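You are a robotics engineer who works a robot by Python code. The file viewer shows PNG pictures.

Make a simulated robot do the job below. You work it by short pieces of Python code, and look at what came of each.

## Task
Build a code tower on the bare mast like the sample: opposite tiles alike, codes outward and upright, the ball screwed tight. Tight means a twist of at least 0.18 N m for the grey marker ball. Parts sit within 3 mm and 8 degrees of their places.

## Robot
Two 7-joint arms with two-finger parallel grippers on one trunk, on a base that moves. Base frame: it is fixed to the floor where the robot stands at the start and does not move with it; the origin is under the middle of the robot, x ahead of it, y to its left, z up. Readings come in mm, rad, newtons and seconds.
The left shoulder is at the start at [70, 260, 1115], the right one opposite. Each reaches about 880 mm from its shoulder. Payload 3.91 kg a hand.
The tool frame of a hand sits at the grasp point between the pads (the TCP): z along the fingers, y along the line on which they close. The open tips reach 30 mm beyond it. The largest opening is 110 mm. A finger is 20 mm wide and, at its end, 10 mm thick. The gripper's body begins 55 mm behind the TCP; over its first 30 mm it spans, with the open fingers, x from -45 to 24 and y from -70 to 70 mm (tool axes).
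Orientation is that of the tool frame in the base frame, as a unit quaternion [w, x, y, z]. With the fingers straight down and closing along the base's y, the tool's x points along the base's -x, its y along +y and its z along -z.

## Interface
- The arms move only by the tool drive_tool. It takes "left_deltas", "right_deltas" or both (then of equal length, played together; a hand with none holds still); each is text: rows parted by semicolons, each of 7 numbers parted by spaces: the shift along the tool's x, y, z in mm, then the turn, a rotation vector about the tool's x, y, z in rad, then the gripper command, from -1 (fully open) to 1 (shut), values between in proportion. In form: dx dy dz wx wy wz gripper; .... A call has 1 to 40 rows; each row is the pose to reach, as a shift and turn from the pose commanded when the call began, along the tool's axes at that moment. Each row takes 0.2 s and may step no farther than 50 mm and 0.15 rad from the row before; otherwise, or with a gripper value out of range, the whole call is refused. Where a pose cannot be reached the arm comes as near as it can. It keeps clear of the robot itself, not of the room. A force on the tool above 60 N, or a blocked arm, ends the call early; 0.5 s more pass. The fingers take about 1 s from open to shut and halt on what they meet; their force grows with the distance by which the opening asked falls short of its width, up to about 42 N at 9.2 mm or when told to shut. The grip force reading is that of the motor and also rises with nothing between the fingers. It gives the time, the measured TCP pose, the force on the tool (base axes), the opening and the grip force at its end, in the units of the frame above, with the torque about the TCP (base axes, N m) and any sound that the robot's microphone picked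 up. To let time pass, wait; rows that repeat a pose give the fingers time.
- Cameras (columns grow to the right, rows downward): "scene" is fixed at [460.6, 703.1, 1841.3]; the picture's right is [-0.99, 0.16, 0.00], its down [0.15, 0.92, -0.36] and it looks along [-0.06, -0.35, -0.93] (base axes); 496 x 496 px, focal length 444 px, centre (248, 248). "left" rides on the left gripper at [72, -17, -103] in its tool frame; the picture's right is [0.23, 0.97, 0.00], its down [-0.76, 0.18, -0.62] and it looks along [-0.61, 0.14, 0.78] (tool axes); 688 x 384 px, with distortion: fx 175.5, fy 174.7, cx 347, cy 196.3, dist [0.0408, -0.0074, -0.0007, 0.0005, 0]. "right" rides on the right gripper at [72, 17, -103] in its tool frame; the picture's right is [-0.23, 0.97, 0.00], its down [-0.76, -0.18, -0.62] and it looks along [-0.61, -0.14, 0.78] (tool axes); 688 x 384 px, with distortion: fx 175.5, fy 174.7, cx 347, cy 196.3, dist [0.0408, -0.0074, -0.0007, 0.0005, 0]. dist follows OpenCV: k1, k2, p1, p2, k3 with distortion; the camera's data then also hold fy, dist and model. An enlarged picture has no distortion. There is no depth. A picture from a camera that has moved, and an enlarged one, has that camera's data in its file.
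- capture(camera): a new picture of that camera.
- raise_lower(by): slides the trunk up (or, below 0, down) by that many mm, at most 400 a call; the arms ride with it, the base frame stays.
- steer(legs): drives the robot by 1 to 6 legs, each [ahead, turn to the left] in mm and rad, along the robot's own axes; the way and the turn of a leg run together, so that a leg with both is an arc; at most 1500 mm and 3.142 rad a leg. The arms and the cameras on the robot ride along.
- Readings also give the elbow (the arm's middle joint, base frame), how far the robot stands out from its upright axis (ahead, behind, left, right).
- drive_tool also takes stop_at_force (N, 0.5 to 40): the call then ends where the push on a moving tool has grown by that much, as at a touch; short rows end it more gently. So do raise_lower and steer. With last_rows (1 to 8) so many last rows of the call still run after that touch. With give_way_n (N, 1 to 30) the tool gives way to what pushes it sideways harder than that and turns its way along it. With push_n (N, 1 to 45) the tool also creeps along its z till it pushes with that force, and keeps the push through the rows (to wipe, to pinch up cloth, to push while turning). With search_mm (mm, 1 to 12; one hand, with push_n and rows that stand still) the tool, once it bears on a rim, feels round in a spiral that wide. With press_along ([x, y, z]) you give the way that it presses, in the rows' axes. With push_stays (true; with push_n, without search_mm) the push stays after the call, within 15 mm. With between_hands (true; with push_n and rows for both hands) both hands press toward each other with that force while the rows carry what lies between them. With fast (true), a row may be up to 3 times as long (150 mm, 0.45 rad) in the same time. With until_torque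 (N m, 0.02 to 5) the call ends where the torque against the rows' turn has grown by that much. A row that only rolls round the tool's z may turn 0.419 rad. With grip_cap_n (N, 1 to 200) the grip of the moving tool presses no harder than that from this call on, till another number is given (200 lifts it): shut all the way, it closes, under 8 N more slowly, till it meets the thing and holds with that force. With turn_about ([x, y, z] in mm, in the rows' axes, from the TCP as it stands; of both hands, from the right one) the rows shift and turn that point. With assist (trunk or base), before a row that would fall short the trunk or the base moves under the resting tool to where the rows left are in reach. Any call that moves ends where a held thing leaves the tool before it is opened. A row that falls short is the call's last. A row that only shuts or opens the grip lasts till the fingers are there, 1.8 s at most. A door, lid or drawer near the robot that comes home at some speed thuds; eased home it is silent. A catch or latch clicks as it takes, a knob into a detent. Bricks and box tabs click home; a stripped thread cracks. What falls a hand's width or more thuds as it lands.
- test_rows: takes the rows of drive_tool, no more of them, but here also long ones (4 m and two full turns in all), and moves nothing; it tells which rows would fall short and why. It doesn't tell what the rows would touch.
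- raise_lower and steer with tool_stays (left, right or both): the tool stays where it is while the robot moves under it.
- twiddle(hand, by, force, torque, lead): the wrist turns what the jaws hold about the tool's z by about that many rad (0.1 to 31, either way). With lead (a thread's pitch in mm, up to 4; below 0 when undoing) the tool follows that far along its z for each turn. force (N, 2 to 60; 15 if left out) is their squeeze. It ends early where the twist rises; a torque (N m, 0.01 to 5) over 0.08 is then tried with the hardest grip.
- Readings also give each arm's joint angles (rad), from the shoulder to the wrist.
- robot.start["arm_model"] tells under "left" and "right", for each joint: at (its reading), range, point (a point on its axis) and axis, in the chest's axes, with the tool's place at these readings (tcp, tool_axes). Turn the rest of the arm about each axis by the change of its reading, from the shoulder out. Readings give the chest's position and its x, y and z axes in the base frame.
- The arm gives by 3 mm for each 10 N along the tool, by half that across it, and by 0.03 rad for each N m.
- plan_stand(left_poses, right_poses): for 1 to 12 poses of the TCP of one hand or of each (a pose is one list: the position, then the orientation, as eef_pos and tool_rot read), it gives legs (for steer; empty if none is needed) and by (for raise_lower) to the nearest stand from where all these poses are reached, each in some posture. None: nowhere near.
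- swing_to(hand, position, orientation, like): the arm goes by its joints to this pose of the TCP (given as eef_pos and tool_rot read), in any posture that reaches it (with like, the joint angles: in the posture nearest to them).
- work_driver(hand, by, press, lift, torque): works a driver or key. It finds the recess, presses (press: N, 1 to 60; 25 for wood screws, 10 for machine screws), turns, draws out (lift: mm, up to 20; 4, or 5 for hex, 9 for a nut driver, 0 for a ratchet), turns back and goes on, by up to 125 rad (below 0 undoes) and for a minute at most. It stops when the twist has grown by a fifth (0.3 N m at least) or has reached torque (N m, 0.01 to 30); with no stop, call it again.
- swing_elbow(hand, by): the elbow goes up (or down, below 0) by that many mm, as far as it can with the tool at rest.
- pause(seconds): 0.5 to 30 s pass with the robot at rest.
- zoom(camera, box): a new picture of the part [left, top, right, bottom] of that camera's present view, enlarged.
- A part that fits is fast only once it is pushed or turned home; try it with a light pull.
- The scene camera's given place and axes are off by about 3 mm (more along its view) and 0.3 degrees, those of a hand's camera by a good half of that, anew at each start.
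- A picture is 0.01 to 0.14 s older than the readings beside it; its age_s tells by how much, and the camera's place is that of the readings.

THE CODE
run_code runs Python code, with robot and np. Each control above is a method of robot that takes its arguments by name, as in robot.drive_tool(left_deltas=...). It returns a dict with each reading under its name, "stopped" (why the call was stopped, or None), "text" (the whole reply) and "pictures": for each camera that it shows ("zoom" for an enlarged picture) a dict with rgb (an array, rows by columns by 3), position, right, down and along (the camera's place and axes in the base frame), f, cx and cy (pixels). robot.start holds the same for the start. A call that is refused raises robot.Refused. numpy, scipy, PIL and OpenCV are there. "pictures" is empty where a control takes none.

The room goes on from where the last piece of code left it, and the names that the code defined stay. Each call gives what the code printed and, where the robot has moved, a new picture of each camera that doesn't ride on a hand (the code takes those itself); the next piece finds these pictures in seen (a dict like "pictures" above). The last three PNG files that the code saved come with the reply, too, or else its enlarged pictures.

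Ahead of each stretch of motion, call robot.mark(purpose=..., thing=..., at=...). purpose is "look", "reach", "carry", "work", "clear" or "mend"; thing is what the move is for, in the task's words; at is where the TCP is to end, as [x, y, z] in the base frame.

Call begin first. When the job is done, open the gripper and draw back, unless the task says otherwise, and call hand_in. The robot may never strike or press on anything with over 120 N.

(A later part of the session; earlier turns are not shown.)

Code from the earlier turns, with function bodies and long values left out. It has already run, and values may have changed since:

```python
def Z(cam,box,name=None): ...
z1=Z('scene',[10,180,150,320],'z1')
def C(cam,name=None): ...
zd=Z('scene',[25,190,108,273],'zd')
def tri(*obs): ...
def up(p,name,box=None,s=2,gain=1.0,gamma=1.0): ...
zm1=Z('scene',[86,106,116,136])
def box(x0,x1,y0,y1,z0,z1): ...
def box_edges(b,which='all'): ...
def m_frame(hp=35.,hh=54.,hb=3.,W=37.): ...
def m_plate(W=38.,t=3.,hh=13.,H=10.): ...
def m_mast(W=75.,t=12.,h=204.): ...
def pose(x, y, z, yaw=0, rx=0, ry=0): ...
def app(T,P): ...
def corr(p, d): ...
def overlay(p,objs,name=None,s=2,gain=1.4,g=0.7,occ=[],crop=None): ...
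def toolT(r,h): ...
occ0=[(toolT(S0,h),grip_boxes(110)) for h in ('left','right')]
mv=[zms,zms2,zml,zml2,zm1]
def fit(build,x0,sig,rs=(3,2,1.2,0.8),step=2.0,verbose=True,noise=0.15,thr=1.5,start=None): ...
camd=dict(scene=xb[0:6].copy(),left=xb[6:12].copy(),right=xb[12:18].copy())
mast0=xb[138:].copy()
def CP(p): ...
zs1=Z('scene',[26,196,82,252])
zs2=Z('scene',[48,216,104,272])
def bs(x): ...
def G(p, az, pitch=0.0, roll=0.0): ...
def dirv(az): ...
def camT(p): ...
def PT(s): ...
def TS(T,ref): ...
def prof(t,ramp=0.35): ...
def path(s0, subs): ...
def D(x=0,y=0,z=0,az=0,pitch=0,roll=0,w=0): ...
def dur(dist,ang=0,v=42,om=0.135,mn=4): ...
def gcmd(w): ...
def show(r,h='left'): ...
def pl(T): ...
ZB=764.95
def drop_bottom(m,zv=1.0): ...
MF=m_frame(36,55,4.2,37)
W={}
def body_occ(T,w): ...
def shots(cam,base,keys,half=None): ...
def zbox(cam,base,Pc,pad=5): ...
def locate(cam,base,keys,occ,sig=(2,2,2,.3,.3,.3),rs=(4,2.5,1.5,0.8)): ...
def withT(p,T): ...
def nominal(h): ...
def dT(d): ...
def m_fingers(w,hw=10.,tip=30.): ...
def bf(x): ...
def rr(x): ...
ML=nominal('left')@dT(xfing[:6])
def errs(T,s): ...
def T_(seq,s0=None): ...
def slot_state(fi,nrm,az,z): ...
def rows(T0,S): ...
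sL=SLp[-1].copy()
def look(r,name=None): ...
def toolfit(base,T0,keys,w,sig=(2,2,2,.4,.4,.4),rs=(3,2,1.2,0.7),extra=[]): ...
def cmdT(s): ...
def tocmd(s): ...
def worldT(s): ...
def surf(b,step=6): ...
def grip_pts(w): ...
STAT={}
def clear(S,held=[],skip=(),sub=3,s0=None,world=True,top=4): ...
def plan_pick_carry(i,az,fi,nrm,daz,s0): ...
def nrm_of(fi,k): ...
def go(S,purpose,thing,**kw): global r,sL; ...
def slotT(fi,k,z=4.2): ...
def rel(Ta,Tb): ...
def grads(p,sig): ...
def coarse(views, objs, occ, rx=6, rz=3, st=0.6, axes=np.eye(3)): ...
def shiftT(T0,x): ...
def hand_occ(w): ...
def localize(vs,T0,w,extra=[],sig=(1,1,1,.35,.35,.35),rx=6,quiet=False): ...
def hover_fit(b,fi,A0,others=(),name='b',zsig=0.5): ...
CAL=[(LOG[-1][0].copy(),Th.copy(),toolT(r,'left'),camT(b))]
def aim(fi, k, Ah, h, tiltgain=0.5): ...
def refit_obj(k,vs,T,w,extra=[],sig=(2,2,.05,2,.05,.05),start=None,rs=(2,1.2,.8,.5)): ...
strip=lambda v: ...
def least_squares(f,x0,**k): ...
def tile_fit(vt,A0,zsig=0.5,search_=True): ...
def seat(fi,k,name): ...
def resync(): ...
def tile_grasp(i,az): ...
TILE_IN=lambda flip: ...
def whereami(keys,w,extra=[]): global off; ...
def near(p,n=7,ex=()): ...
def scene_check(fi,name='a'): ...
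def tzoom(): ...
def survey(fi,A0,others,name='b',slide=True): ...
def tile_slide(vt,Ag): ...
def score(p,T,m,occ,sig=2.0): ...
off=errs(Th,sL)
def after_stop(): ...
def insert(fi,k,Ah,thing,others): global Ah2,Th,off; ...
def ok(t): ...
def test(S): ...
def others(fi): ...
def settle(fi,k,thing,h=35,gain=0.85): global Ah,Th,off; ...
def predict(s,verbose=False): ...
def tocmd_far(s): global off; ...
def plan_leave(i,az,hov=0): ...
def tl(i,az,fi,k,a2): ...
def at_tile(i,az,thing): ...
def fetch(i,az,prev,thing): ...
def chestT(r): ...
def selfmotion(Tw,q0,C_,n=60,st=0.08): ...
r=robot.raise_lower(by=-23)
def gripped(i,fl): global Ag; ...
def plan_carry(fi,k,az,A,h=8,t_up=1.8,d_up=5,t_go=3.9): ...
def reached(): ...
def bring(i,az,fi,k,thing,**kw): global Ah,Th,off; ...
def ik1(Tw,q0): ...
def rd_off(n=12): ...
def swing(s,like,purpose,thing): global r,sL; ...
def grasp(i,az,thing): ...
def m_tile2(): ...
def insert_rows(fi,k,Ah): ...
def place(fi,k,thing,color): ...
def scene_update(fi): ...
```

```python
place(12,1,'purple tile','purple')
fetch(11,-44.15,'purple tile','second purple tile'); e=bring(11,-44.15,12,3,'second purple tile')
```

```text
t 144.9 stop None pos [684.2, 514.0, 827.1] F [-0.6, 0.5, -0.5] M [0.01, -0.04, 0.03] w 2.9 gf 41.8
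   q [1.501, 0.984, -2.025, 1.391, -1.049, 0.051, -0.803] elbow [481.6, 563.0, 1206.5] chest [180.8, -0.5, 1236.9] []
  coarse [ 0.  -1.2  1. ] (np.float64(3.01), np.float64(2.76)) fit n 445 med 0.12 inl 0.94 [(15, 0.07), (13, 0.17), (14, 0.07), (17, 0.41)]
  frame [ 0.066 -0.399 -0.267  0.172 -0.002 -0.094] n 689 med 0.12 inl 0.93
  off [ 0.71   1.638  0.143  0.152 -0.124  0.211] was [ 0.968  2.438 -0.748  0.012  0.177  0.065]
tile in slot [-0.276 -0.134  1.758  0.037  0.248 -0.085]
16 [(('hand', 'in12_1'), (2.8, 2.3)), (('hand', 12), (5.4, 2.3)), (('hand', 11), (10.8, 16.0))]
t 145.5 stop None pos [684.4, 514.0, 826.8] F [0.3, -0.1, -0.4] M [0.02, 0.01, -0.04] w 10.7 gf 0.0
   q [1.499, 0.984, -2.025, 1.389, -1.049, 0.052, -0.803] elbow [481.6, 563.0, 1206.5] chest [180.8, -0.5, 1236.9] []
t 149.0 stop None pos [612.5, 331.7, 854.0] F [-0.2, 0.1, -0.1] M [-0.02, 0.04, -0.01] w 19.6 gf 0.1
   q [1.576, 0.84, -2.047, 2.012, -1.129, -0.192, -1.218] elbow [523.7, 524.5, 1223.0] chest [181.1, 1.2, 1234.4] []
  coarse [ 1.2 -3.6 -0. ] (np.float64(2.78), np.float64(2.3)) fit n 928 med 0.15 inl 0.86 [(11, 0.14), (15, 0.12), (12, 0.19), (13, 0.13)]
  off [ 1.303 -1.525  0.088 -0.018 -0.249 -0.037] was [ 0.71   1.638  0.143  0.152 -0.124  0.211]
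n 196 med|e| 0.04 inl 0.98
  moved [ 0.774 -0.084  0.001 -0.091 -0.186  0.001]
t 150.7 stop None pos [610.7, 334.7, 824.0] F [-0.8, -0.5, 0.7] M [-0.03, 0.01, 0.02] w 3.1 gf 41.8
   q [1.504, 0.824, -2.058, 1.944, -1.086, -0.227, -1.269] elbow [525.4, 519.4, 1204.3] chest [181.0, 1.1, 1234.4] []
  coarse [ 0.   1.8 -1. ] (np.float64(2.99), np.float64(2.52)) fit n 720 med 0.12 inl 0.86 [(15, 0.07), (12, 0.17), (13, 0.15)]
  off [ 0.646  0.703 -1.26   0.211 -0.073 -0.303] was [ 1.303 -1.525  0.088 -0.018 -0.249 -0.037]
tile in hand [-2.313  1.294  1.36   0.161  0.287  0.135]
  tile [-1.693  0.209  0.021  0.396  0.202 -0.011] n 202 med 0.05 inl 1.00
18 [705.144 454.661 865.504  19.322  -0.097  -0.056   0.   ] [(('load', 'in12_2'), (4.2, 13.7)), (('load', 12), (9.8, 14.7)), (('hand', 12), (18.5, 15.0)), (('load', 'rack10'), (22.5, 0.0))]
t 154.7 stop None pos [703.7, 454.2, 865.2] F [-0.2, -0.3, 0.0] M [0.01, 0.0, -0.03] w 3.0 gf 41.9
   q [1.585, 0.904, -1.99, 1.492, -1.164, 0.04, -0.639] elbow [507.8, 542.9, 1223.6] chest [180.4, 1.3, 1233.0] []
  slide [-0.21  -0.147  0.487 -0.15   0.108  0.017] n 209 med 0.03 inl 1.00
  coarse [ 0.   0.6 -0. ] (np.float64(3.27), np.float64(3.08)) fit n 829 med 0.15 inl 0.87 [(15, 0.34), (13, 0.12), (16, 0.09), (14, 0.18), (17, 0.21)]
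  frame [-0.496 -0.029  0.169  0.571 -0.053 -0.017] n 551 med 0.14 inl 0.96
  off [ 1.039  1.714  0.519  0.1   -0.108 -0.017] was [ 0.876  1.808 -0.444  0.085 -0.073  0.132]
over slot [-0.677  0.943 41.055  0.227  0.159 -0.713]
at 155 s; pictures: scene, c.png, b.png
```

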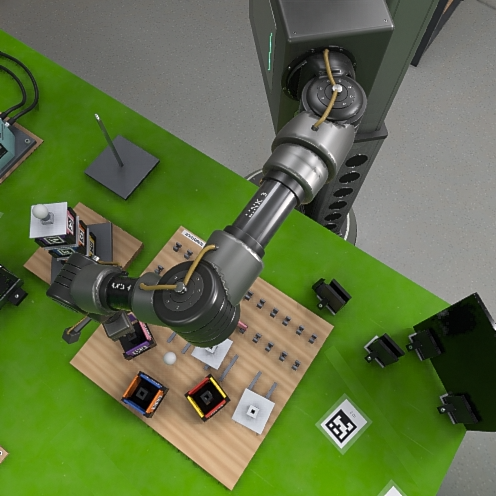

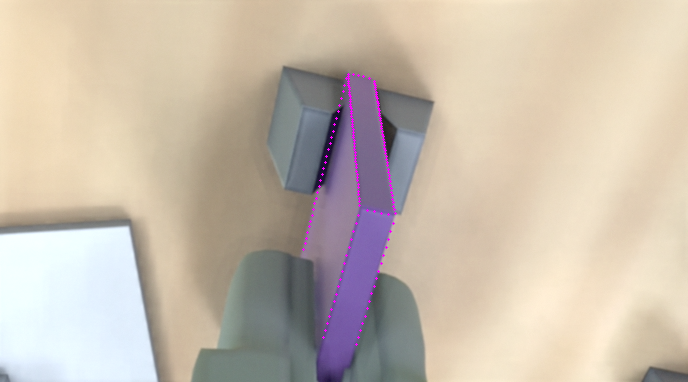

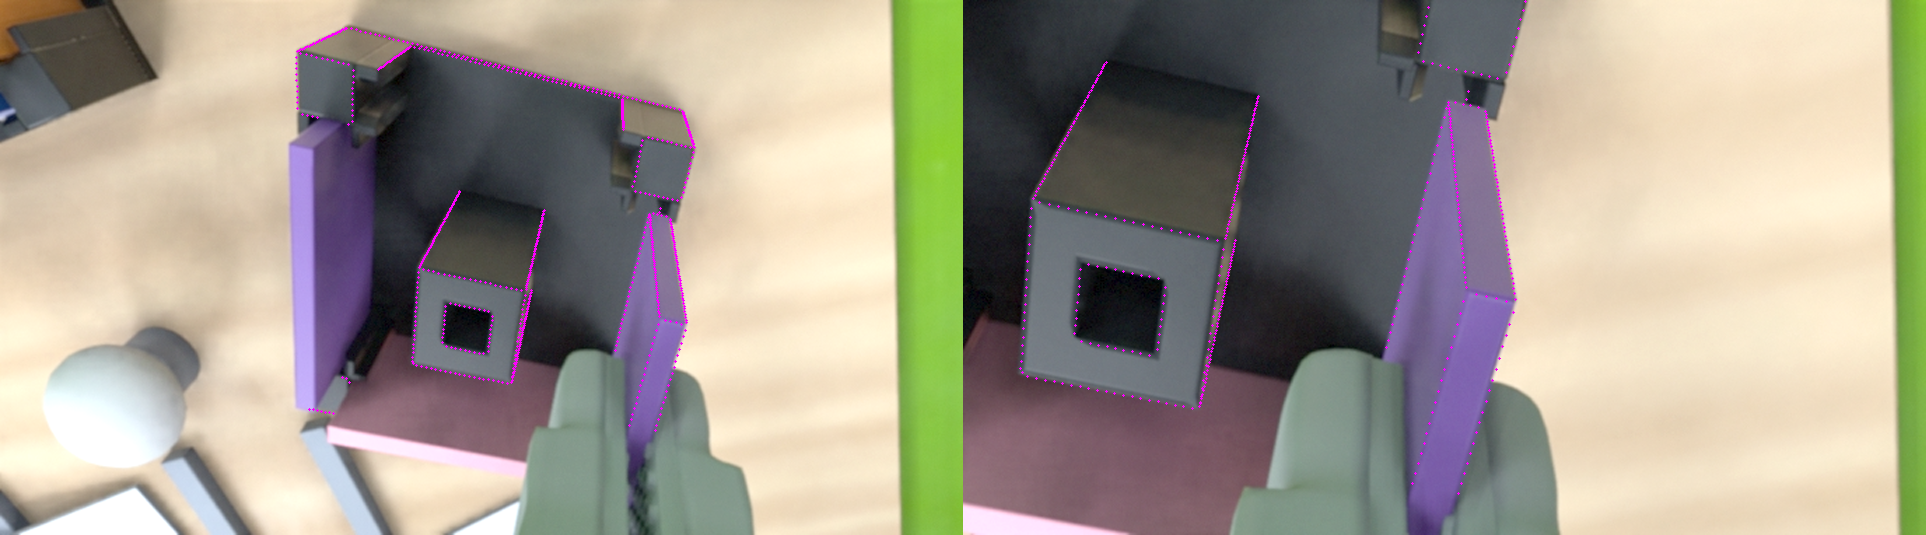

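```python
place(12,3,'second purple tile','purple')
fetch(8,-44.15,'second purple tile','second pink tile'); e=bring(8,-44.15,12,0,'second pink tile')
```

```text
t 157.6 stop stopped in row 12 (left hand): the force on the tool changed by as much as was asked; the commanded pose now lies on the row's line, as far along as the tool got pos [702.4, 454.4, 826.7] F [0.8, -0.3, 0.1] M [0.0, 0.05, 0.05] w 3.0 gf 42.2
   q [1.496, 0.883, -1.993, 1.435, -1.089, 0.017, -0.658] elbow [512.5, 536.9, 1203.9] chest [180.6, 1.1, 1233.0] []
  coarse [-1.2  1.2 -1. ] (np.float64(3.35), np.float64(3.04)) fit n 595 med 0.13 inl 0.90 [(15, 0.05), (13, 0.14), (14, 0.12), (17, 0.32)]
  frame [-1.012  0.338 -0.327 -0.031  0.004 -0.018] n 523 med 0.13 inl 0.96
  off [-0.255  2.262 -0.058 -0.029  0.117 -0.184] was [ 1.039  1.714  0.519  0.1   -0.108 -0.017]
tile in slot [ 0.279 -0.443  1.179  0.178 -0.182 -0.243]
16 [(('hand', 'in12_3'), (2.2, 2.3)), (('hand', 12), (4.5, 0.0)), (('hand', 8), (11.3, 16.0))]
t 158.2 stop None pos [702.5, 454.7, 826.5] F [0.4, -0.7, 0.1] M [0.0, -0.01, -0.03] w 11.0 gf 0.0
   q [1.496, 0.883, -1.993, 1.433, -1.089, 0.017, -0.66] elbow [512.5, 536.9, 1203.9] chest [180.7, 1.2, 1233.0] []
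t 161.7 stop None pos [449.4, 491.8, 854.3] F [-0.7, 0.3, 0.3] M [0.01, -0.01, 0.03] w 20.2 gf 0.0
   q [1.566, 1.529, -2.084, 2.241, -1.148, -0.314, -1.703] elbow [291.8, 636.0, 1218.4] chest [180.6, 1.3, 1232.5] []
  coarse [ 0.6 -0.6  1. ] (np.float64(3.02), np.float64(2.25)) fit n 897 med 0.16 inl 0.88 [(8, 0.14), (16, 0.11), (14, 0.21), (17, 0.09), (13, 0.45)]
  off [-0.675  1.333 -0.243  0.411 -0.297 -0.368] was [-0.255  2.262  0.519 -0.029  0.117 -0.184]
n 198 med|e| 0.07 inl 0.98
  moved [ 0.059  0.25   0.001  0.007  0.406 -0.001]
t 163.4 stop None pos [452.3, 489.1, 822.6] F [0.6, 0.0, -0.6] M [0.01, -0.02, 0.01] w 3.0 gf 42.0
   q [1.48, 1.477, -2.124, 2.171, -1.021, -0.344, -1.742] elbow [312.0, 633.4, 1209.9] chest [180.8, 1.2, 1232.5] []
  coarse [ 0.6  0.  -1. ] (np.float64(3.23), np.float64(2.54)) fit n 669 med 0.15 inl 0.93 [(16, 0.13), (14, 0.16), (13, 0.52)]
  off [-0.057  1.569 -0.906  0.312 -0.292 -0.368] was [-0.675  1.333 -0.243  0.411 -0.297 -0.368]
tile in hand [ 0.345  0.301  0.664 -0.295 -0.066 -0.11 ]
  tile [-0.139  0.139  0.034  0.426 -0.832  0.02 ] n 202 med 0.05 inl 1.00
29 [725.975 495.052 865.879 109.96   -0.078   0.128   0.   ] [(('load', 'in12_3'), (3.7, 26.0)), (('load', 'in12_1'), (4.5, 25.0)), (('load', 12), (9.6, 26.0)), (('hand', 12), (19.1, 26.0))]
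t 169.7 stop None pos [722.7, 493.7, 866.4] F [0.6, 1.0, -0.5] M [0.02, 0.03, -0.01] w 2.9 gf 41.8
   q [1.503, 0.904, -1.866, 1.276, -1.227, 0.061, 0.737] elbow [506.0, 541.0, 1208.9] chest [180.8, -0.1, 1238.2] []
  slide [ 0.122 -0.103 -8.571 -0.108 -0.465  0.004] n 203 med 0.04 inl 1.00
  coarse [-1.8  1.2  1. ] (np.float64(3.05), np.float64(2.98)) fit n 413 med 0.09 inl 0.95 [(15, 0.09), (13, 0.07), (16, 0.19)]
  frame [ 0.757 -0.769  0.353  0.105  0.054  0.024] n 545 med 0.13 inl 0.90
  off [-3.072  2.588  1.24   0.185 -0.266 -0.137] was [-0.715  1.956 -0.172  0.117 -0.094  0.035]
over slot [-0.744 -1.879 32.317  0.319 -1.331 -0.256]
at 170 s; pictures: scene, c.png, b.png
```

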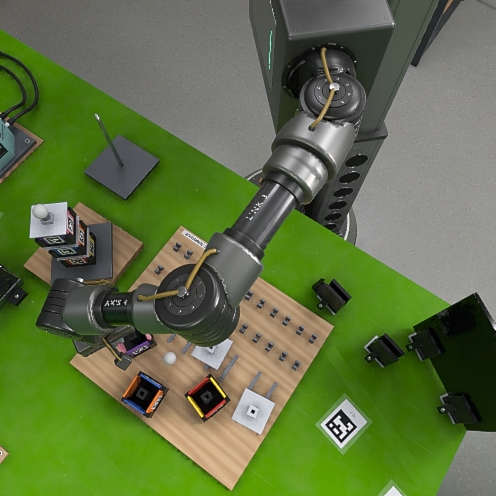

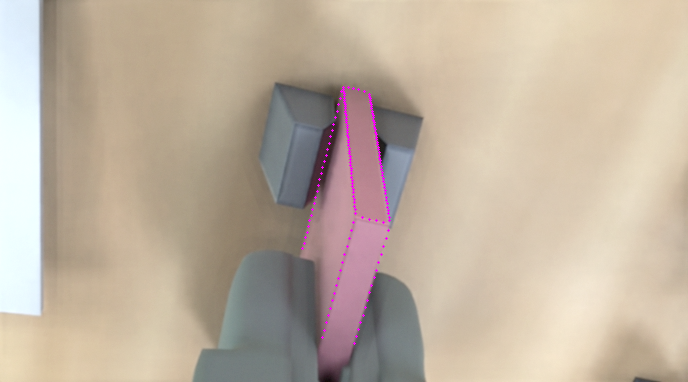

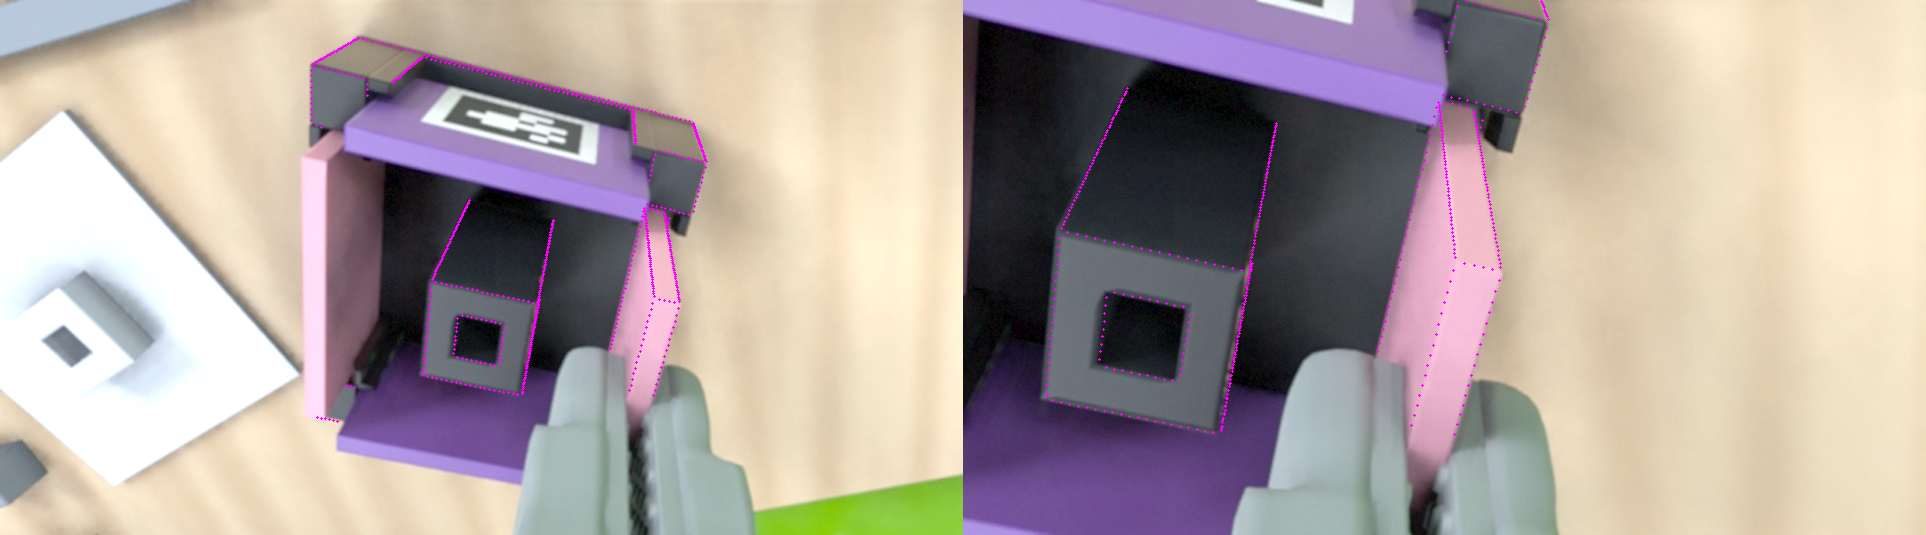

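```python
def insert_rows(fi,k,Ah):
    e=rel(slotT(fi,k),worldT(sL)@Ah); t=aim(fi,k,Ah,e[2],tiltgain=0.3); d=(t-sL)*0.85; d[2]=0; d[6]=0; h0=e[2]
    hs=[h0,h0,h0-1.2,h0-3.5]; n=int(np.ceil((h0-3.5-2.5)/4.9)); hs+=list(np.linspace(h0-3.5,2.5,n+1)[1:])+[0.8,0.0]
    return np.array([sL+d*min(1,(i+1)/2.)+D(z=h-h0) for i,h in enumerate(hs)])
place(12,0,'second pink tile','pink')
```

```text
t 172.3 stop None pos [726.8, 493.1, 835.6] F [1.5, 0.1, 3.9] M [0.08, -0.01, -0.02] w 2.9 gf 42.1
   q [1.435, 0.871, -1.868, 1.21, -1.166, 0.058, 0.709] elbow [511.3, 533.3, 1193.6] chest [180.8, -0.4, 1238.2] []
  coarse [ 0.6 -1.2 -0. ] (np.float64(3.2), np.float64(3.03)) fit n 330 med 0.06 inl 0.89 [(15, 0.05), (13, 0.15)]
  frame [ 0.435 -0.49   0.004  0.234  0.016 -0.02 ] n 535 med 0.11 inl 0.95
  off [-1.439  2.196  1.732 -0.081 -0.302 -0.379] was [-3.072  2.588  1.24   0.185 -0.266 -0.137]
tile in slot [ 0.779  0.509  0.467  0.157 -1.271 -0.51 ]
at 172 s; pictures: scene, b.png
```

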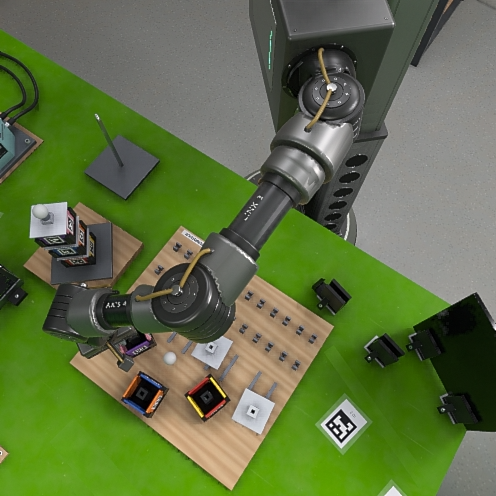

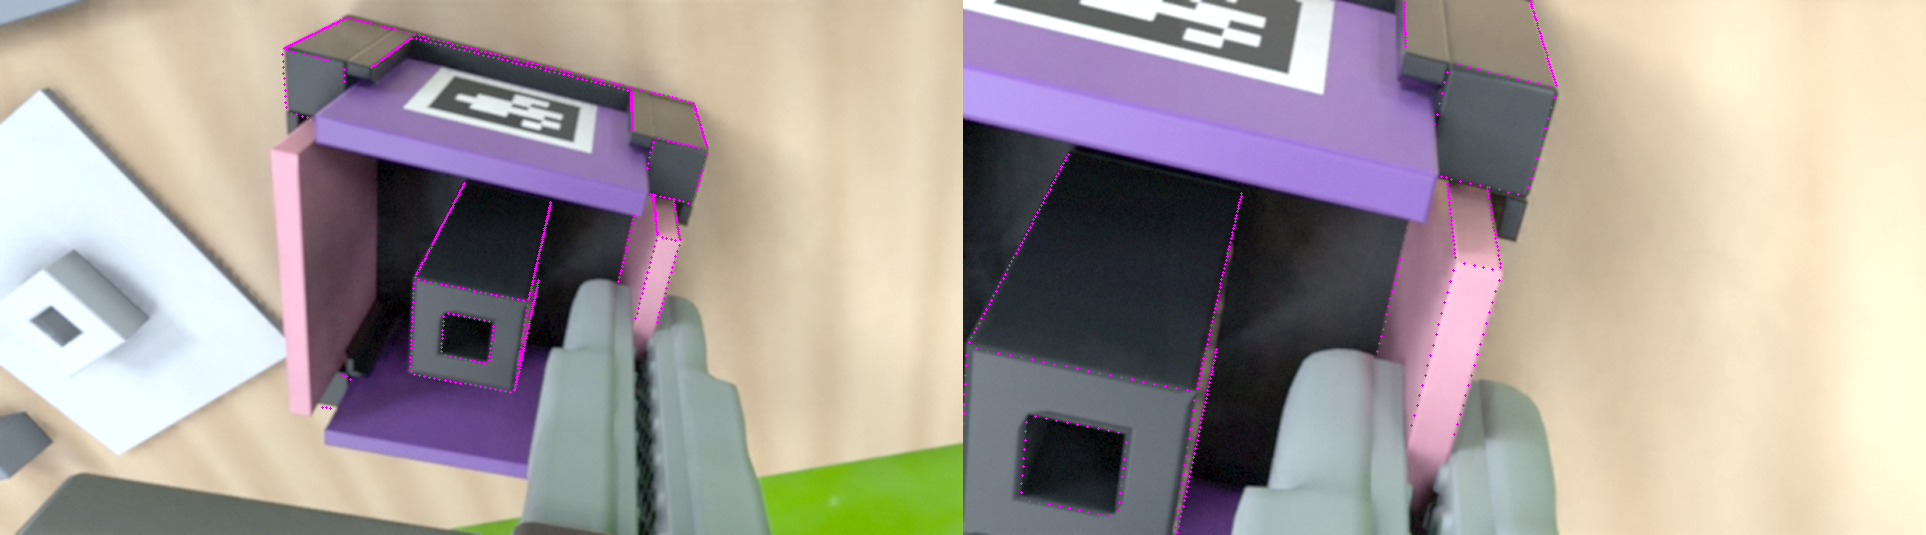

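```python
Rb=C('right','a'); Rb['cam']='right'
Pm=app(W['mast'][0],[[a,b_,0] for a in (-75,75) for b_ in (-75,75)]); 
vr1=zbox('right',CP(Rb),np.vstack([Pm,app(W['mast'][0],[[0,0,230]])]),pad=8); vr2=zbox('right',CP(Rb),app(W['mast'][0],[[0,0,230],[0,0,190]]),pad=10)
overlay(CP(vr1),[tuple(W['mast'])],'b',s=2); overlay(CP(vr2),[tuple(W['mast'])],'c',s=2);
```

```text
at 172 s; pictures: a.png, b.png, c.png
```

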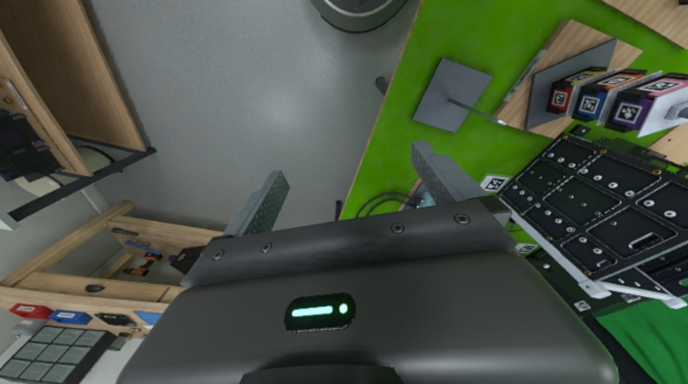

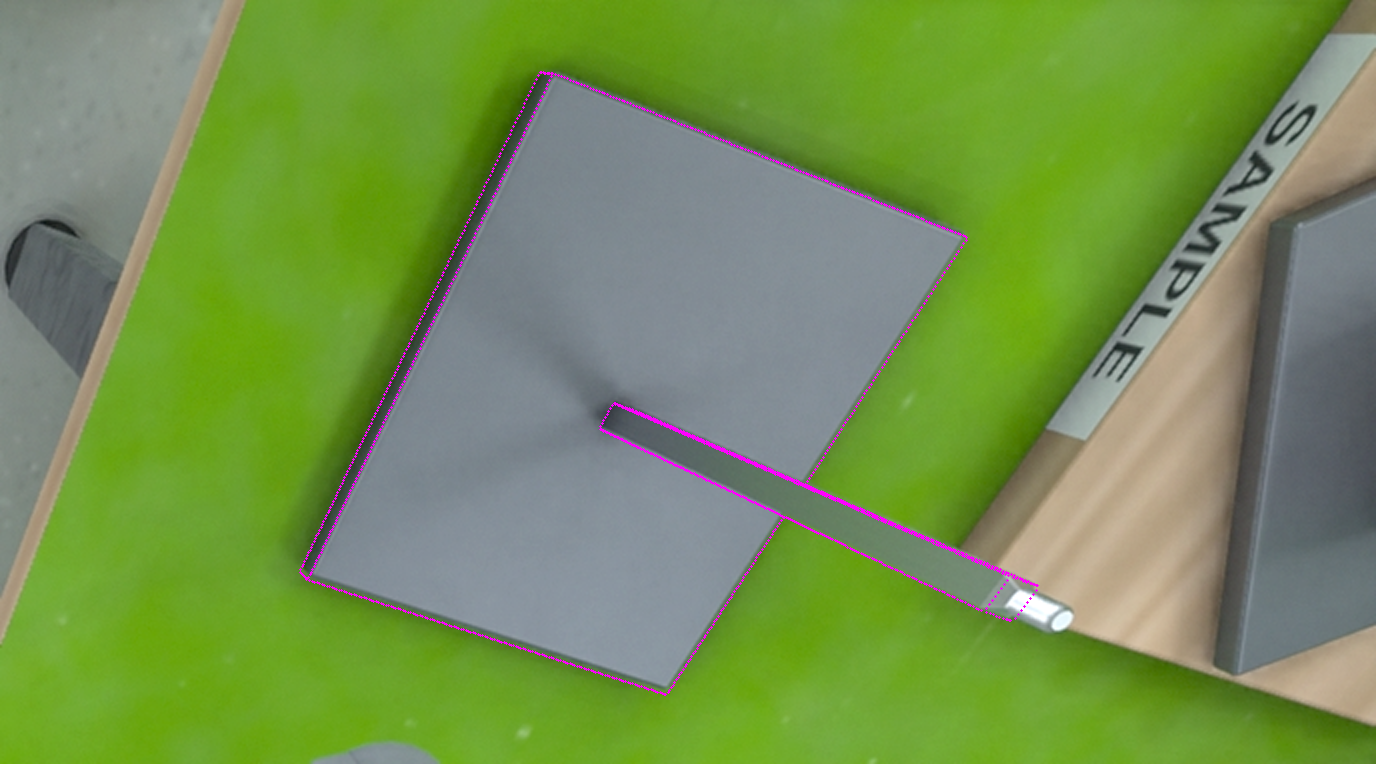

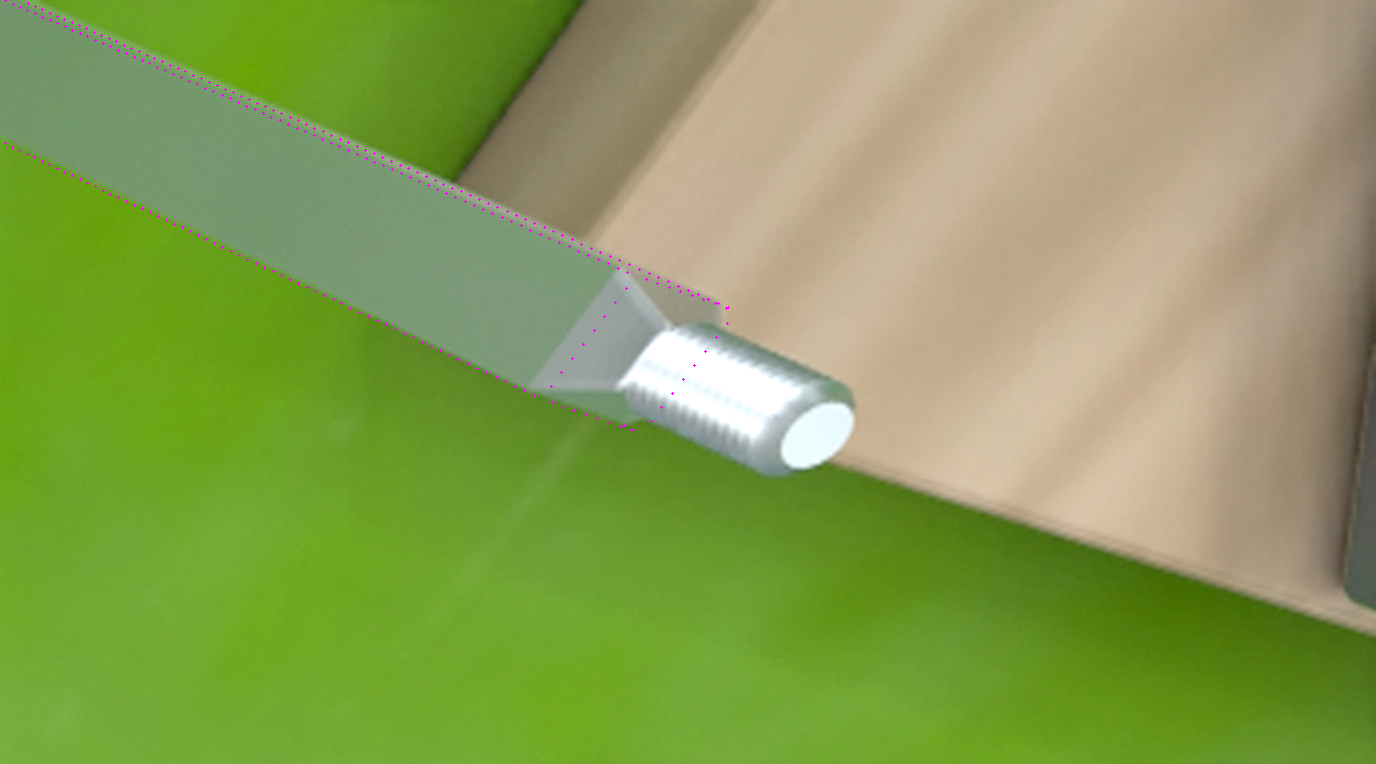

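```python
def merge(objs):
    return dict(boxes=[np.array([app(T,b).min(0),app(T,b).max(0)]) for T,m in objs for b in m['boxes']],edges=[app(T,e) for T,m in objs for e in m['edges']])
MFx=m_frame(36,55,4.2,37)
def m_tower(pit=70.,hh=55.,hp=36.):
    ob=[(np.eye(4),dict(boxes=[box(-75,75,-75,75,-10.3,0)],edges=box_edges(box(-75,75,-75,75,-10.3,0))))]
    for k in range(3):
        f=m_frame(hp,hh,hp-31.8,37); f['boxes']=f['boxes']+[box(-33,33,-33,33,0,hh-1)]
        ob+=[(pose(0,0,k*pit),f),(pose(0,0,k*pit+hh),m_plate(37,pit-hh-12,pit-hh,11))]
    m=merge(ob); m['boxes'].append(box(-13,13,-13,13,3*pit,3*pit+42)); return m
Ps=app(pose(812.7,252,791,-2.5),[[a,b_,0] for a in (-75,75) for b_ in (-75,75)]); Pt=app(pose(812.7,252,791,-2.5),[[a,b_,z] for a in (-37,37) for b_ in (-37,37) for z in (0,210)])
vr3=zbox('right',CP(Rb),Ps); vr4=zbox('right',CP(Rb),Pt)
vsS=[zs1,zs2,z1]
def bj(x):
    vs=[dict(corr(v,x[:6]),only=[0]) for v in (vr1,vr2)]+[dict(corr(v,x[:6]),only=[1]) for v in (vr3,vr4)]+[dict(CP(v),only=[1]) for v in vsS]+[dict(CP(v),only=[0]) for v in mv]
    return vs,[(pose(*x[6:10]),m_mast(75,x[10],x[11])),(pose(*x[12:16]),m_tower(*x[16:19]))],occ0[:1]
xj=fit(bj,[*camd['right'],*mast0[:4],10.3,205.3,812.7,252,791.5,-2.54,70,55,36],[2,2,2,.2,.2,.2,1,1,1,.5,1,1,2,2,2,.5,1.5,1,1],rs=(2.5,1.5,1,.6),step=3)
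print(xj[:6],'\nmast',xj[6:12],mast0,'\nsample',xj[12:]); print([round(float(np.median(np.abs(e))),2) for e in fit.e])
vs,ob,_=bj(xj); overlay(vs[3],ob,'a',s=2.4)
print('stud tip',tri((vs[1],817/2,436/2),(CP(zm1),335/2,289/2)))
zbS=Z('right',[640,85,688,135]); up(zbS,'b',s=1.5)
```

```text
n 5846 med|e| 0.16 inl 0.78
[ 1.444  0.655 -1.823 -0.365  0.143 -0.315] 
mast [701.952   2.023 769.551  46.279  10.218 205.376] [701.887   2.174 769.854  46.212  74.997  10.316 205.258] 
sample [812.445 252.297 792.858  -2.552  70.037  54.6    35.446]
[0.3, 0.07, 0.22, 0.18, 0.1, 0.09, 0.2, 0.12, 0.1, 0.32, 0.27, 0.12]
stud tip (array([701.9,   2.1, 993.4]), [0.1, 0.1])
at 172 s; pictures: a.png, b.png
```

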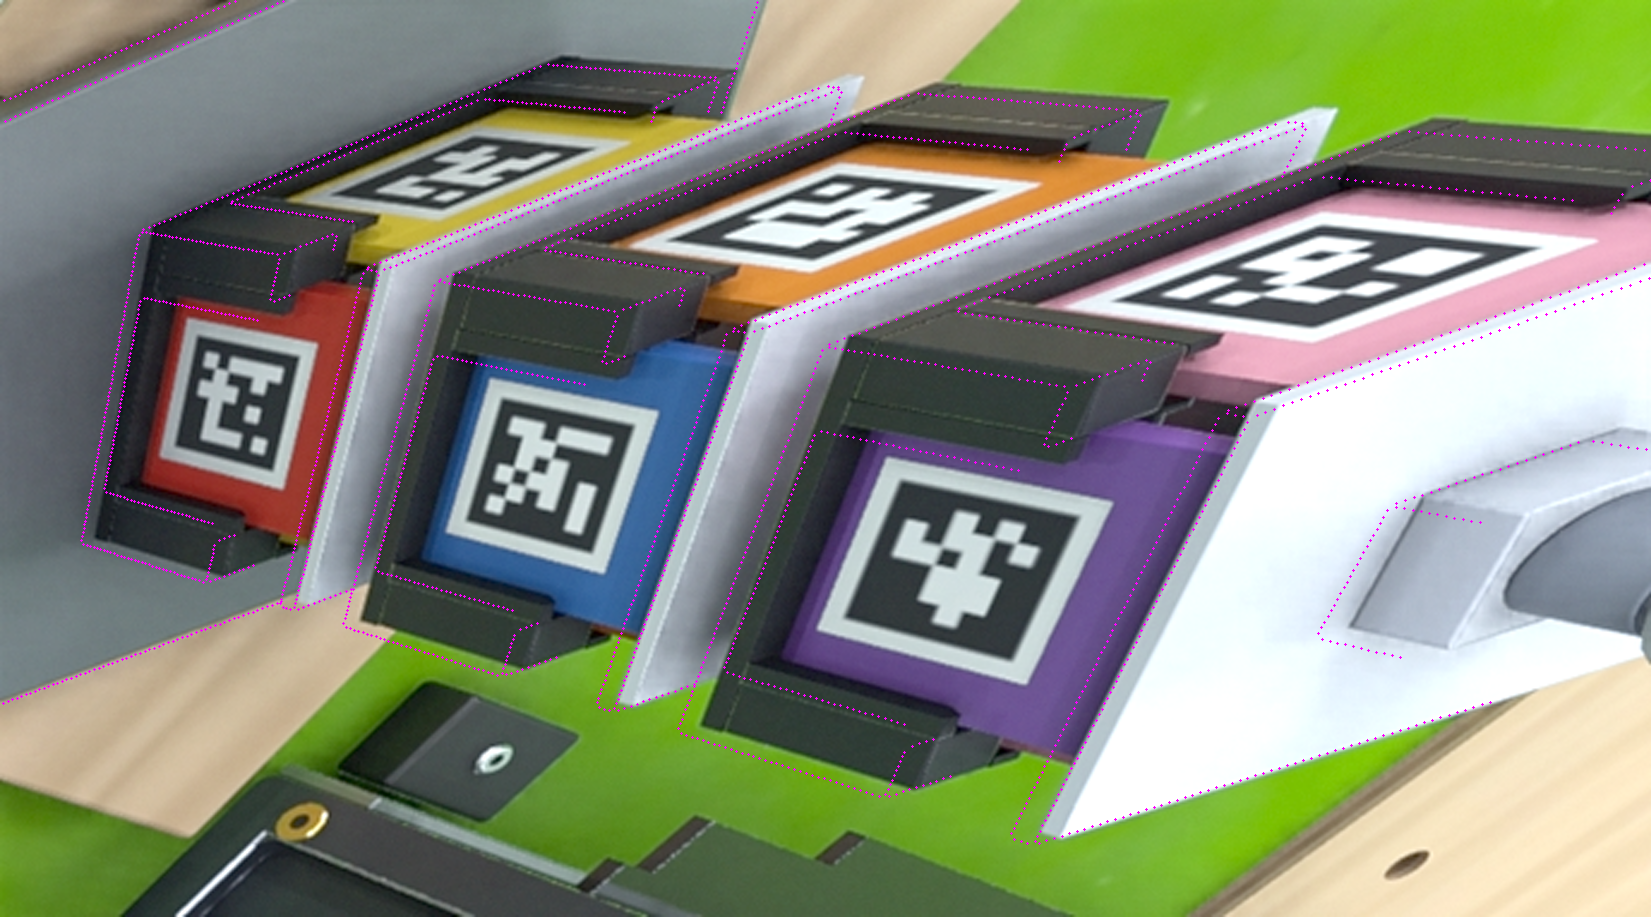

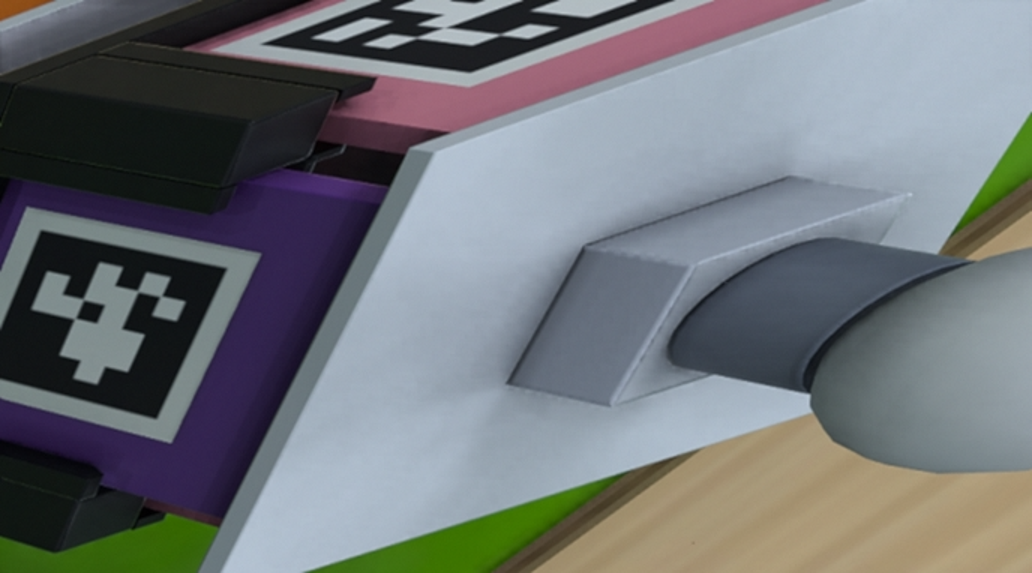

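```python
def bj0(x): return [dict(corr(v,x[:6]),only=[0]) for v in (vr1,vr2)],[tuple(W['mast'])],[]
x0=fit(bj0,camd['right'],[2,2,2,.15,.15,.15],rs=(2.5,1.5,1,.6),step=3); print(x0)
vv=corr(vr4,x0); zz=CP(dict(zd,cam='scene'))
print('top plate',tri((vv,1278/2.4,403/2.4),(zz,252,72)),tri((vv,1060/2.4,838/2.4),(zz,39,94)))
print('mid plate',tri((vv,765/2.4,322/2.4),(zz,322,157)),tri((vv,1337/2.4,110/2.4),(zz,319,330)))
print('low plate',tri((vv,392/2.4,267/2.4),(zz,383,229)),tri((vv,864/2.4,77/2.4),(zz,381,393)))
```

```text
n 549 med|e| 0.19 inl 0.79
[ 0.726  0.042 -4.278 -0.418  0.03  -0.088]
top plate (array([772.4, 218.4, 993.6]), [0.6, 0.6]) (array([846.9, 215.1, 994.1]), [0.6, 0.6])
mid plate (array([772.9, 218.6, 922.6]), [0.6, 0.6]) (array([775.2, 291. , 925.2]), [0.7, 0.7])
low plate (array([773.4, 218.3, 853. ]), [1.1, 1.1]) (array([775.5, 290.7, 855.6]), [0.6, 0.6])
at 172 s; pictures: none, as the robot has not moved
```

```python
xj=fit(bj,[*x0,*mast0[:4],10.3,205.3,811,254,796,-2.54,70,55,36],[2,2,2,.2,.2,.2,1,1,1,.5,1,1,2,2,2,.5,1,1,1],rs=(2,1.5,1,.6),step=3)
print(xj[:6],'\nmast',xj[6:12],'\nsample',xj[12:]); print([round(float(np.median(np.abs(e))),2) for e in fit.e])
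vs,ob,_=bj(xj); overlay(vs[3],ob,'a',s=2)
print('stud tip',tri((vs[1],817/2,436/2),(CP(zm1),335/2,289/2)))
W['mast']=[pose(*xj[6:10]),m_mast(75,xj[10],xj[11])]; W['sample']=[pose(*xj[12:16]),m_tower(*xj[16:19])]; STAT.pop('sample'); STAT['stud'][0]=W['mast'][0]
camR=xj[:6].copy(); MAST=W['mast'][0]; MAZ=xj[9]-90
def near(p,n=7,ex=()): return sorted([k for k in W if k not in('mast','sample') and k not in ex],key=lambda k:np.linalg.norm(W[k][0][:2,3]-p[:2]))[:n]
FG=(42.3,32.5,45.)
def frame_grasp(fi,k,w=92):
    az=(nrm_of(fi,k)+180)%360-180; c=W[fi][0][:3,3]; return np.array([*(c-FG[0]*dirv(az)+[0,0,FG[1]]),az,FG[2],0,w])
def at_mast(h,back,up_,pitch,w=0): return np.array([*(MAST[:3,3]-back*dirv(MAZ)+[0,0,h+up_]),MAZ,pitch,0,w])
for fi,k in ((14,0),(13,3),(12,0)):
    g=frame_grasp(fi,k); print(fi,g,clear([g+D(z=70),g],world=False,top=6,sub=14))
```

```text
n 6217 med|e| 0.16 inl 0.81
[ 0.972 -0.029 -0.782 -0.281  0.126 -0.146] 
mast [702.01    1.864 769.322  46.254  10.199 205.147] 
sample [811.807 253.119 794.898  -2.62   69.918  54.492  35.522]
[0.27, 0.2, 0.19, 0.15, 0.1, 0.09, 0.21, 0.13, 0.1, 0.3, 0.26, 0.11]
stud tip (array([702. ,   1.6, 992.8]), [0.0, 0.0])
14 [507.863 627.215 797.45   29.749  45.      0.     92.   ] [(('hand', 'rail3'), (0.0, 1.0)), (('hand', 17), (3.5, 1.0)), (('hand', 'board'), (4.2, 1.0)), (('hand', 16), (7.5, 1.0)), (('hand', 14), (9.0, 1.0)), (('hand', 'table'), (9.7, 1.0))]
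13 [650.86  645.176 797.45  -40.016  45.      0.     92.   ] [(('hand', 14), (-4.8, 1.0)), (('hand', 'in14_0'), (-1.7, 0.9)), (('hand', 'in14_3'), (2.3, 1.0)), (('hand', 'board'), (4.2, 1.0)), (('hand', 'in14_1'), (6.2, 1.0)), (('hand', 13), (8.8, 0.6))]
12 [657.695 471.183 797.156  20.334  45.      0.     92.   ] [(('hand', 'board'), (3.9, 1.0)), (('hand', 'ball'), (6.1, 1.0)), (('hand', 12), (9.0, 1.0)), (('hand', 'table'), (9.4, 1.0)), (('hand', 'in12_3'), (12.3, 0.5)), (('hand', 'in12_1'), (12.4, 0.4))]
at 172 s; pictures: a.png
```

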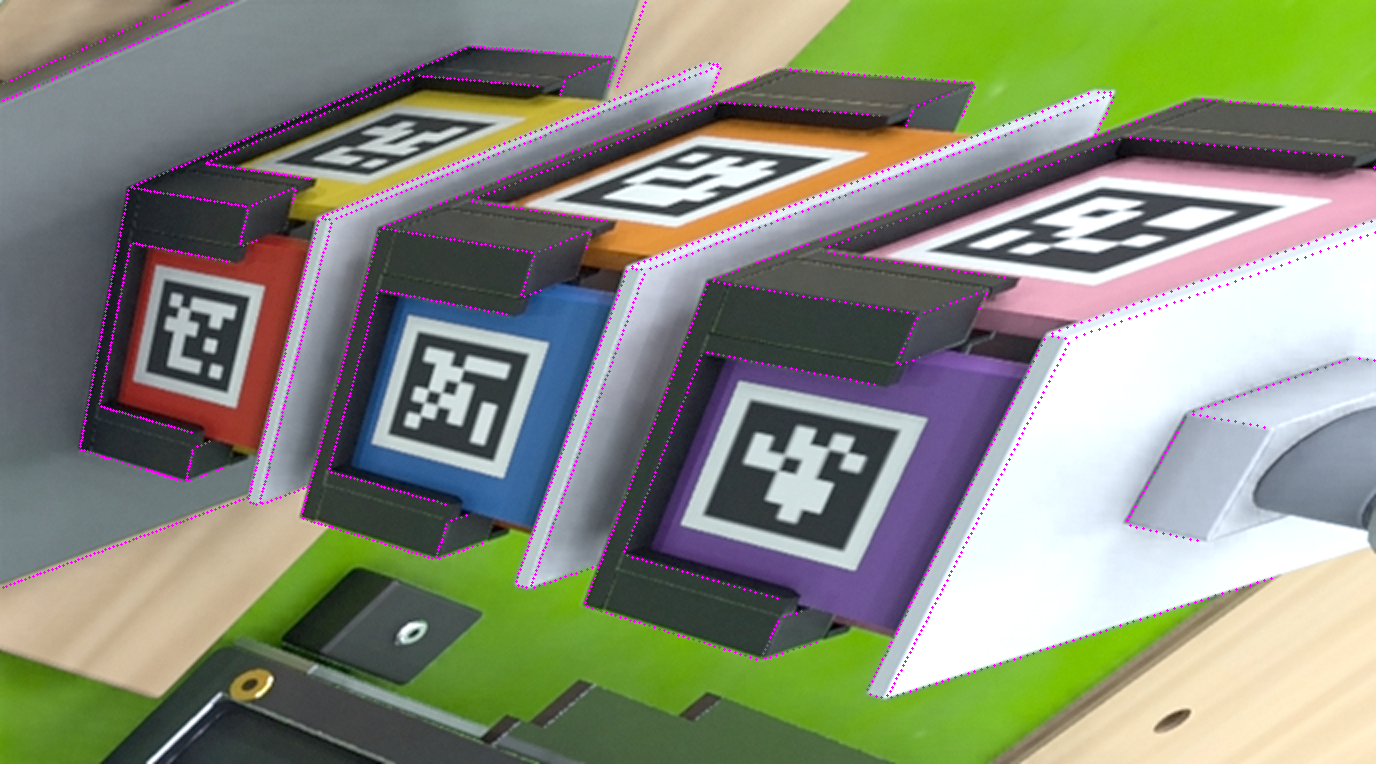

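```python
FG=(42.3,37.3,45.)
g=frame_grasp(14,0,88); print(clear([g+D(z=70),g],world=False,top=5,sub=14))
o=sL.copy(); o[6]=11; hv=tocmd(g+D(z=56)); d=hv-o; top=885
n=dur(np.hypot(d[0],d[1]),np.hypot(d[3],d[4]))
S=path(o,[(0,4.5,D(z=top-o[2])),(2.6,n,d*[1,1,0,1,1,1,0]),(4,7,D(w=d[6])),(2.6+n-3,4,D(z=hv[2]-top))])
print(len(S),clear(np.vstack([o,S]),top=5)); test(np.vstack([o,S]))
def FRAME_IN(): return np.linalg.inv(G([-FG[0],0,FG[1]],0,FG[2]))
HELDF=MF['boxes']+[box(-33.5,33.5,-33.5,33.5,0,55)]
def plan_to_mast(s0,s1,lift=70,via=(655,300),tl=5):
    d=s1-s0; d[6]=0; P=np.array([s0[:2],via,s1[:2]]); c=2*P[1]-(P[0]+P[2])/2
    u=np.linspace(0,1,200); Bz=(1-u)[:,None]**2*P[0]+2*(u*(1-u))[:,None]*c+u[:,None]**2*P[2]; Ls=np.r_[0,np.cumsum(np.linalg.norm(np.diff(Bz,axis=0),axis=1))]
    n=max(Ls[-1]/36+4,np.radians(abs(d[3]))/0.11+3); t0=tl-1.8
    S=path(s0,[(0,tl+1,D(z=lift),0.5),(t0,n*0.8,d*[0,0,0,1,1,1,0],0.3),(t0+n*0.25,n*0.6,D(z=d[2]-lift),0.4),(t0,n,D())])
    s=prof((np.arange(1,len(S)+1)-t0)/n,4/n)*Ls[-1]; S[:,0]=np.interp(s,Ls,Bz[:,0]); S[:,1]=np.interp(s,Ls,Bz[:,1]); return S
gc=g.copy(); gc[6]=0; hm=at_mast(224+14,*FG)
Sm=plan_to_mast(gc,hm,via=(645,330)); print(len(Sm),clear(Sm[2:],held=[(FRAME_IN(),HELDF)],skip=(14,'in14_0','in14_1','in14_2','in14_3','board','table'),world=False,top=6))
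print(T_(list(S[::3])+[S[-1],g]+list(Sm[1::2])+[hm,at_mast(120,*FG),at_mast(0,*FG)]))
```

```text
[(('hand', 'rail3'), (3.3, 1.0)), (('hand', 14), (7.0, 1.0)), (('hand', 17), (7.0, 1.0)), (('hand', 'board'), (9.0, 1.0)), (('hand', 'in14_1'), (10.4, 0.4))]
19 [(('hand', 'in12_0'), (2.5, 1.3)), (('hand', 12), (5.7, 0.7)), (('hand', 'in14_1'), (15.7, 19.0)), (('hand', 'in14_3'), (15.7, 19.0)), (('hand', 'in12_1'), (18.0, 1.3))]
25 [(('load', 'stud'), (11.9, 18.3)), (('load', 'in12_2'), (16.9, 6.0)), (('load', 'in12_1'), (17.4, 6.0)), (('load', 'in12_3'), (21.0, 7.0)), (('load', 12), (21.8, 7.3)), (('load', 'sample'), (22.6, 14.0))]
every row is in reach
at 172 s; pictures: scene
```

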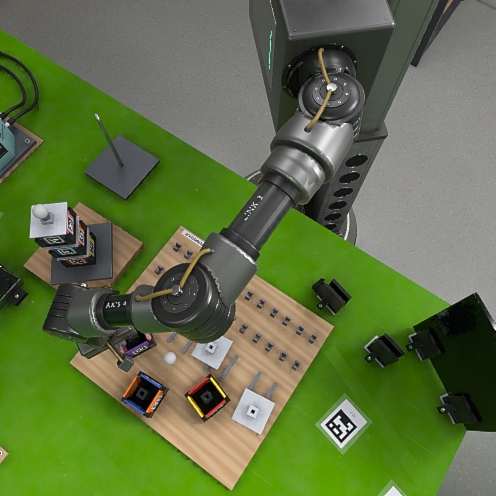

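```python
go(o,'clear','second pink tile'); go(S,'reach','first frame (red and yellow tiles)'); reached()
def ins_extra(T0): return [(np.linalg.inv(T0)@STAT[k][0],STAT[k][1]) for k in STAT if k.startswith('in')]
def whereami(keys,w,extra=[],rx=6):
    global off
    b=look(r); T0=worldT(sL); vs=shots('left',withT(b,T0@ML),[k for k in keys if k in W]); T=localize(vs,T0,w,extra=extra+ins_extra(T0),rx=rx)
    CAL.append((sL.copy(),T.copy(),toolT(r,'left'),camT(b))); print('  off',errs(T,sL),'was',off); off=errs(T,sL); return T
scene_update(12)
T=whereami([14,13,12,16,17,15],88); v,ob,oc=localize.bd(); overlay([q for q in v if q['key']==14][0],ob,'b',s=2,occ=oc); look(r,'c');
```

```text
t 172.9 stop None pos [726.2, 493.8, 833.5] F [1.3, 0.0, -0.3] M [0.0, 0.04, -0.03] w 11.0 gf 0.1
   q [1.433, 0.871, -1.866, 1.211, -1.164, 0.054, 0.717] elbow [511.5, 530.6, 1192.4] chest [181.1, 0.1, 1238.1] []
t 177.0 stop None pos [508.0, 625.0, 857.1] F [-0.6, 0.3, 0.9] M [-0.03, 0.01, -0.03] w 88.0 gf 0.1
   q [1.23, 1.726, -2.246, 2.065, 0.23, -0.712, -1.372] elbow [212.3, 636.4, 1232.8] chest [180.9, -0.0, 1238.5] []
n 1230 med|e| 0.09 inl 0.96
  frame [ 0.697  0.913 -0.307] tiles {2: [0.5, -0.3, 1.8], 1: [0.4, -0.3, 0.5], 3: [0.1, -0.0, 0.2], 0: [0.3, 0.4, 0.5]}
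  coarse [-0.6  1.8 -2. ] (np.float64(2.62), np.float64(2.38)) fit n 1259 med 0.17 inl 0.87 [(14, 0.13), (13, 0.19), (12, 0.2), (16, 0.1), (17, 0.04), (15, 0.23)]
  off [-2.891  2.584  0.863  0.066 -0.104  0.094] was [-1.439  2.196  1.732 -0.081 -0.302 -0.379]
at 177 s; pictures: scene, a.png, b.png, c.png
```

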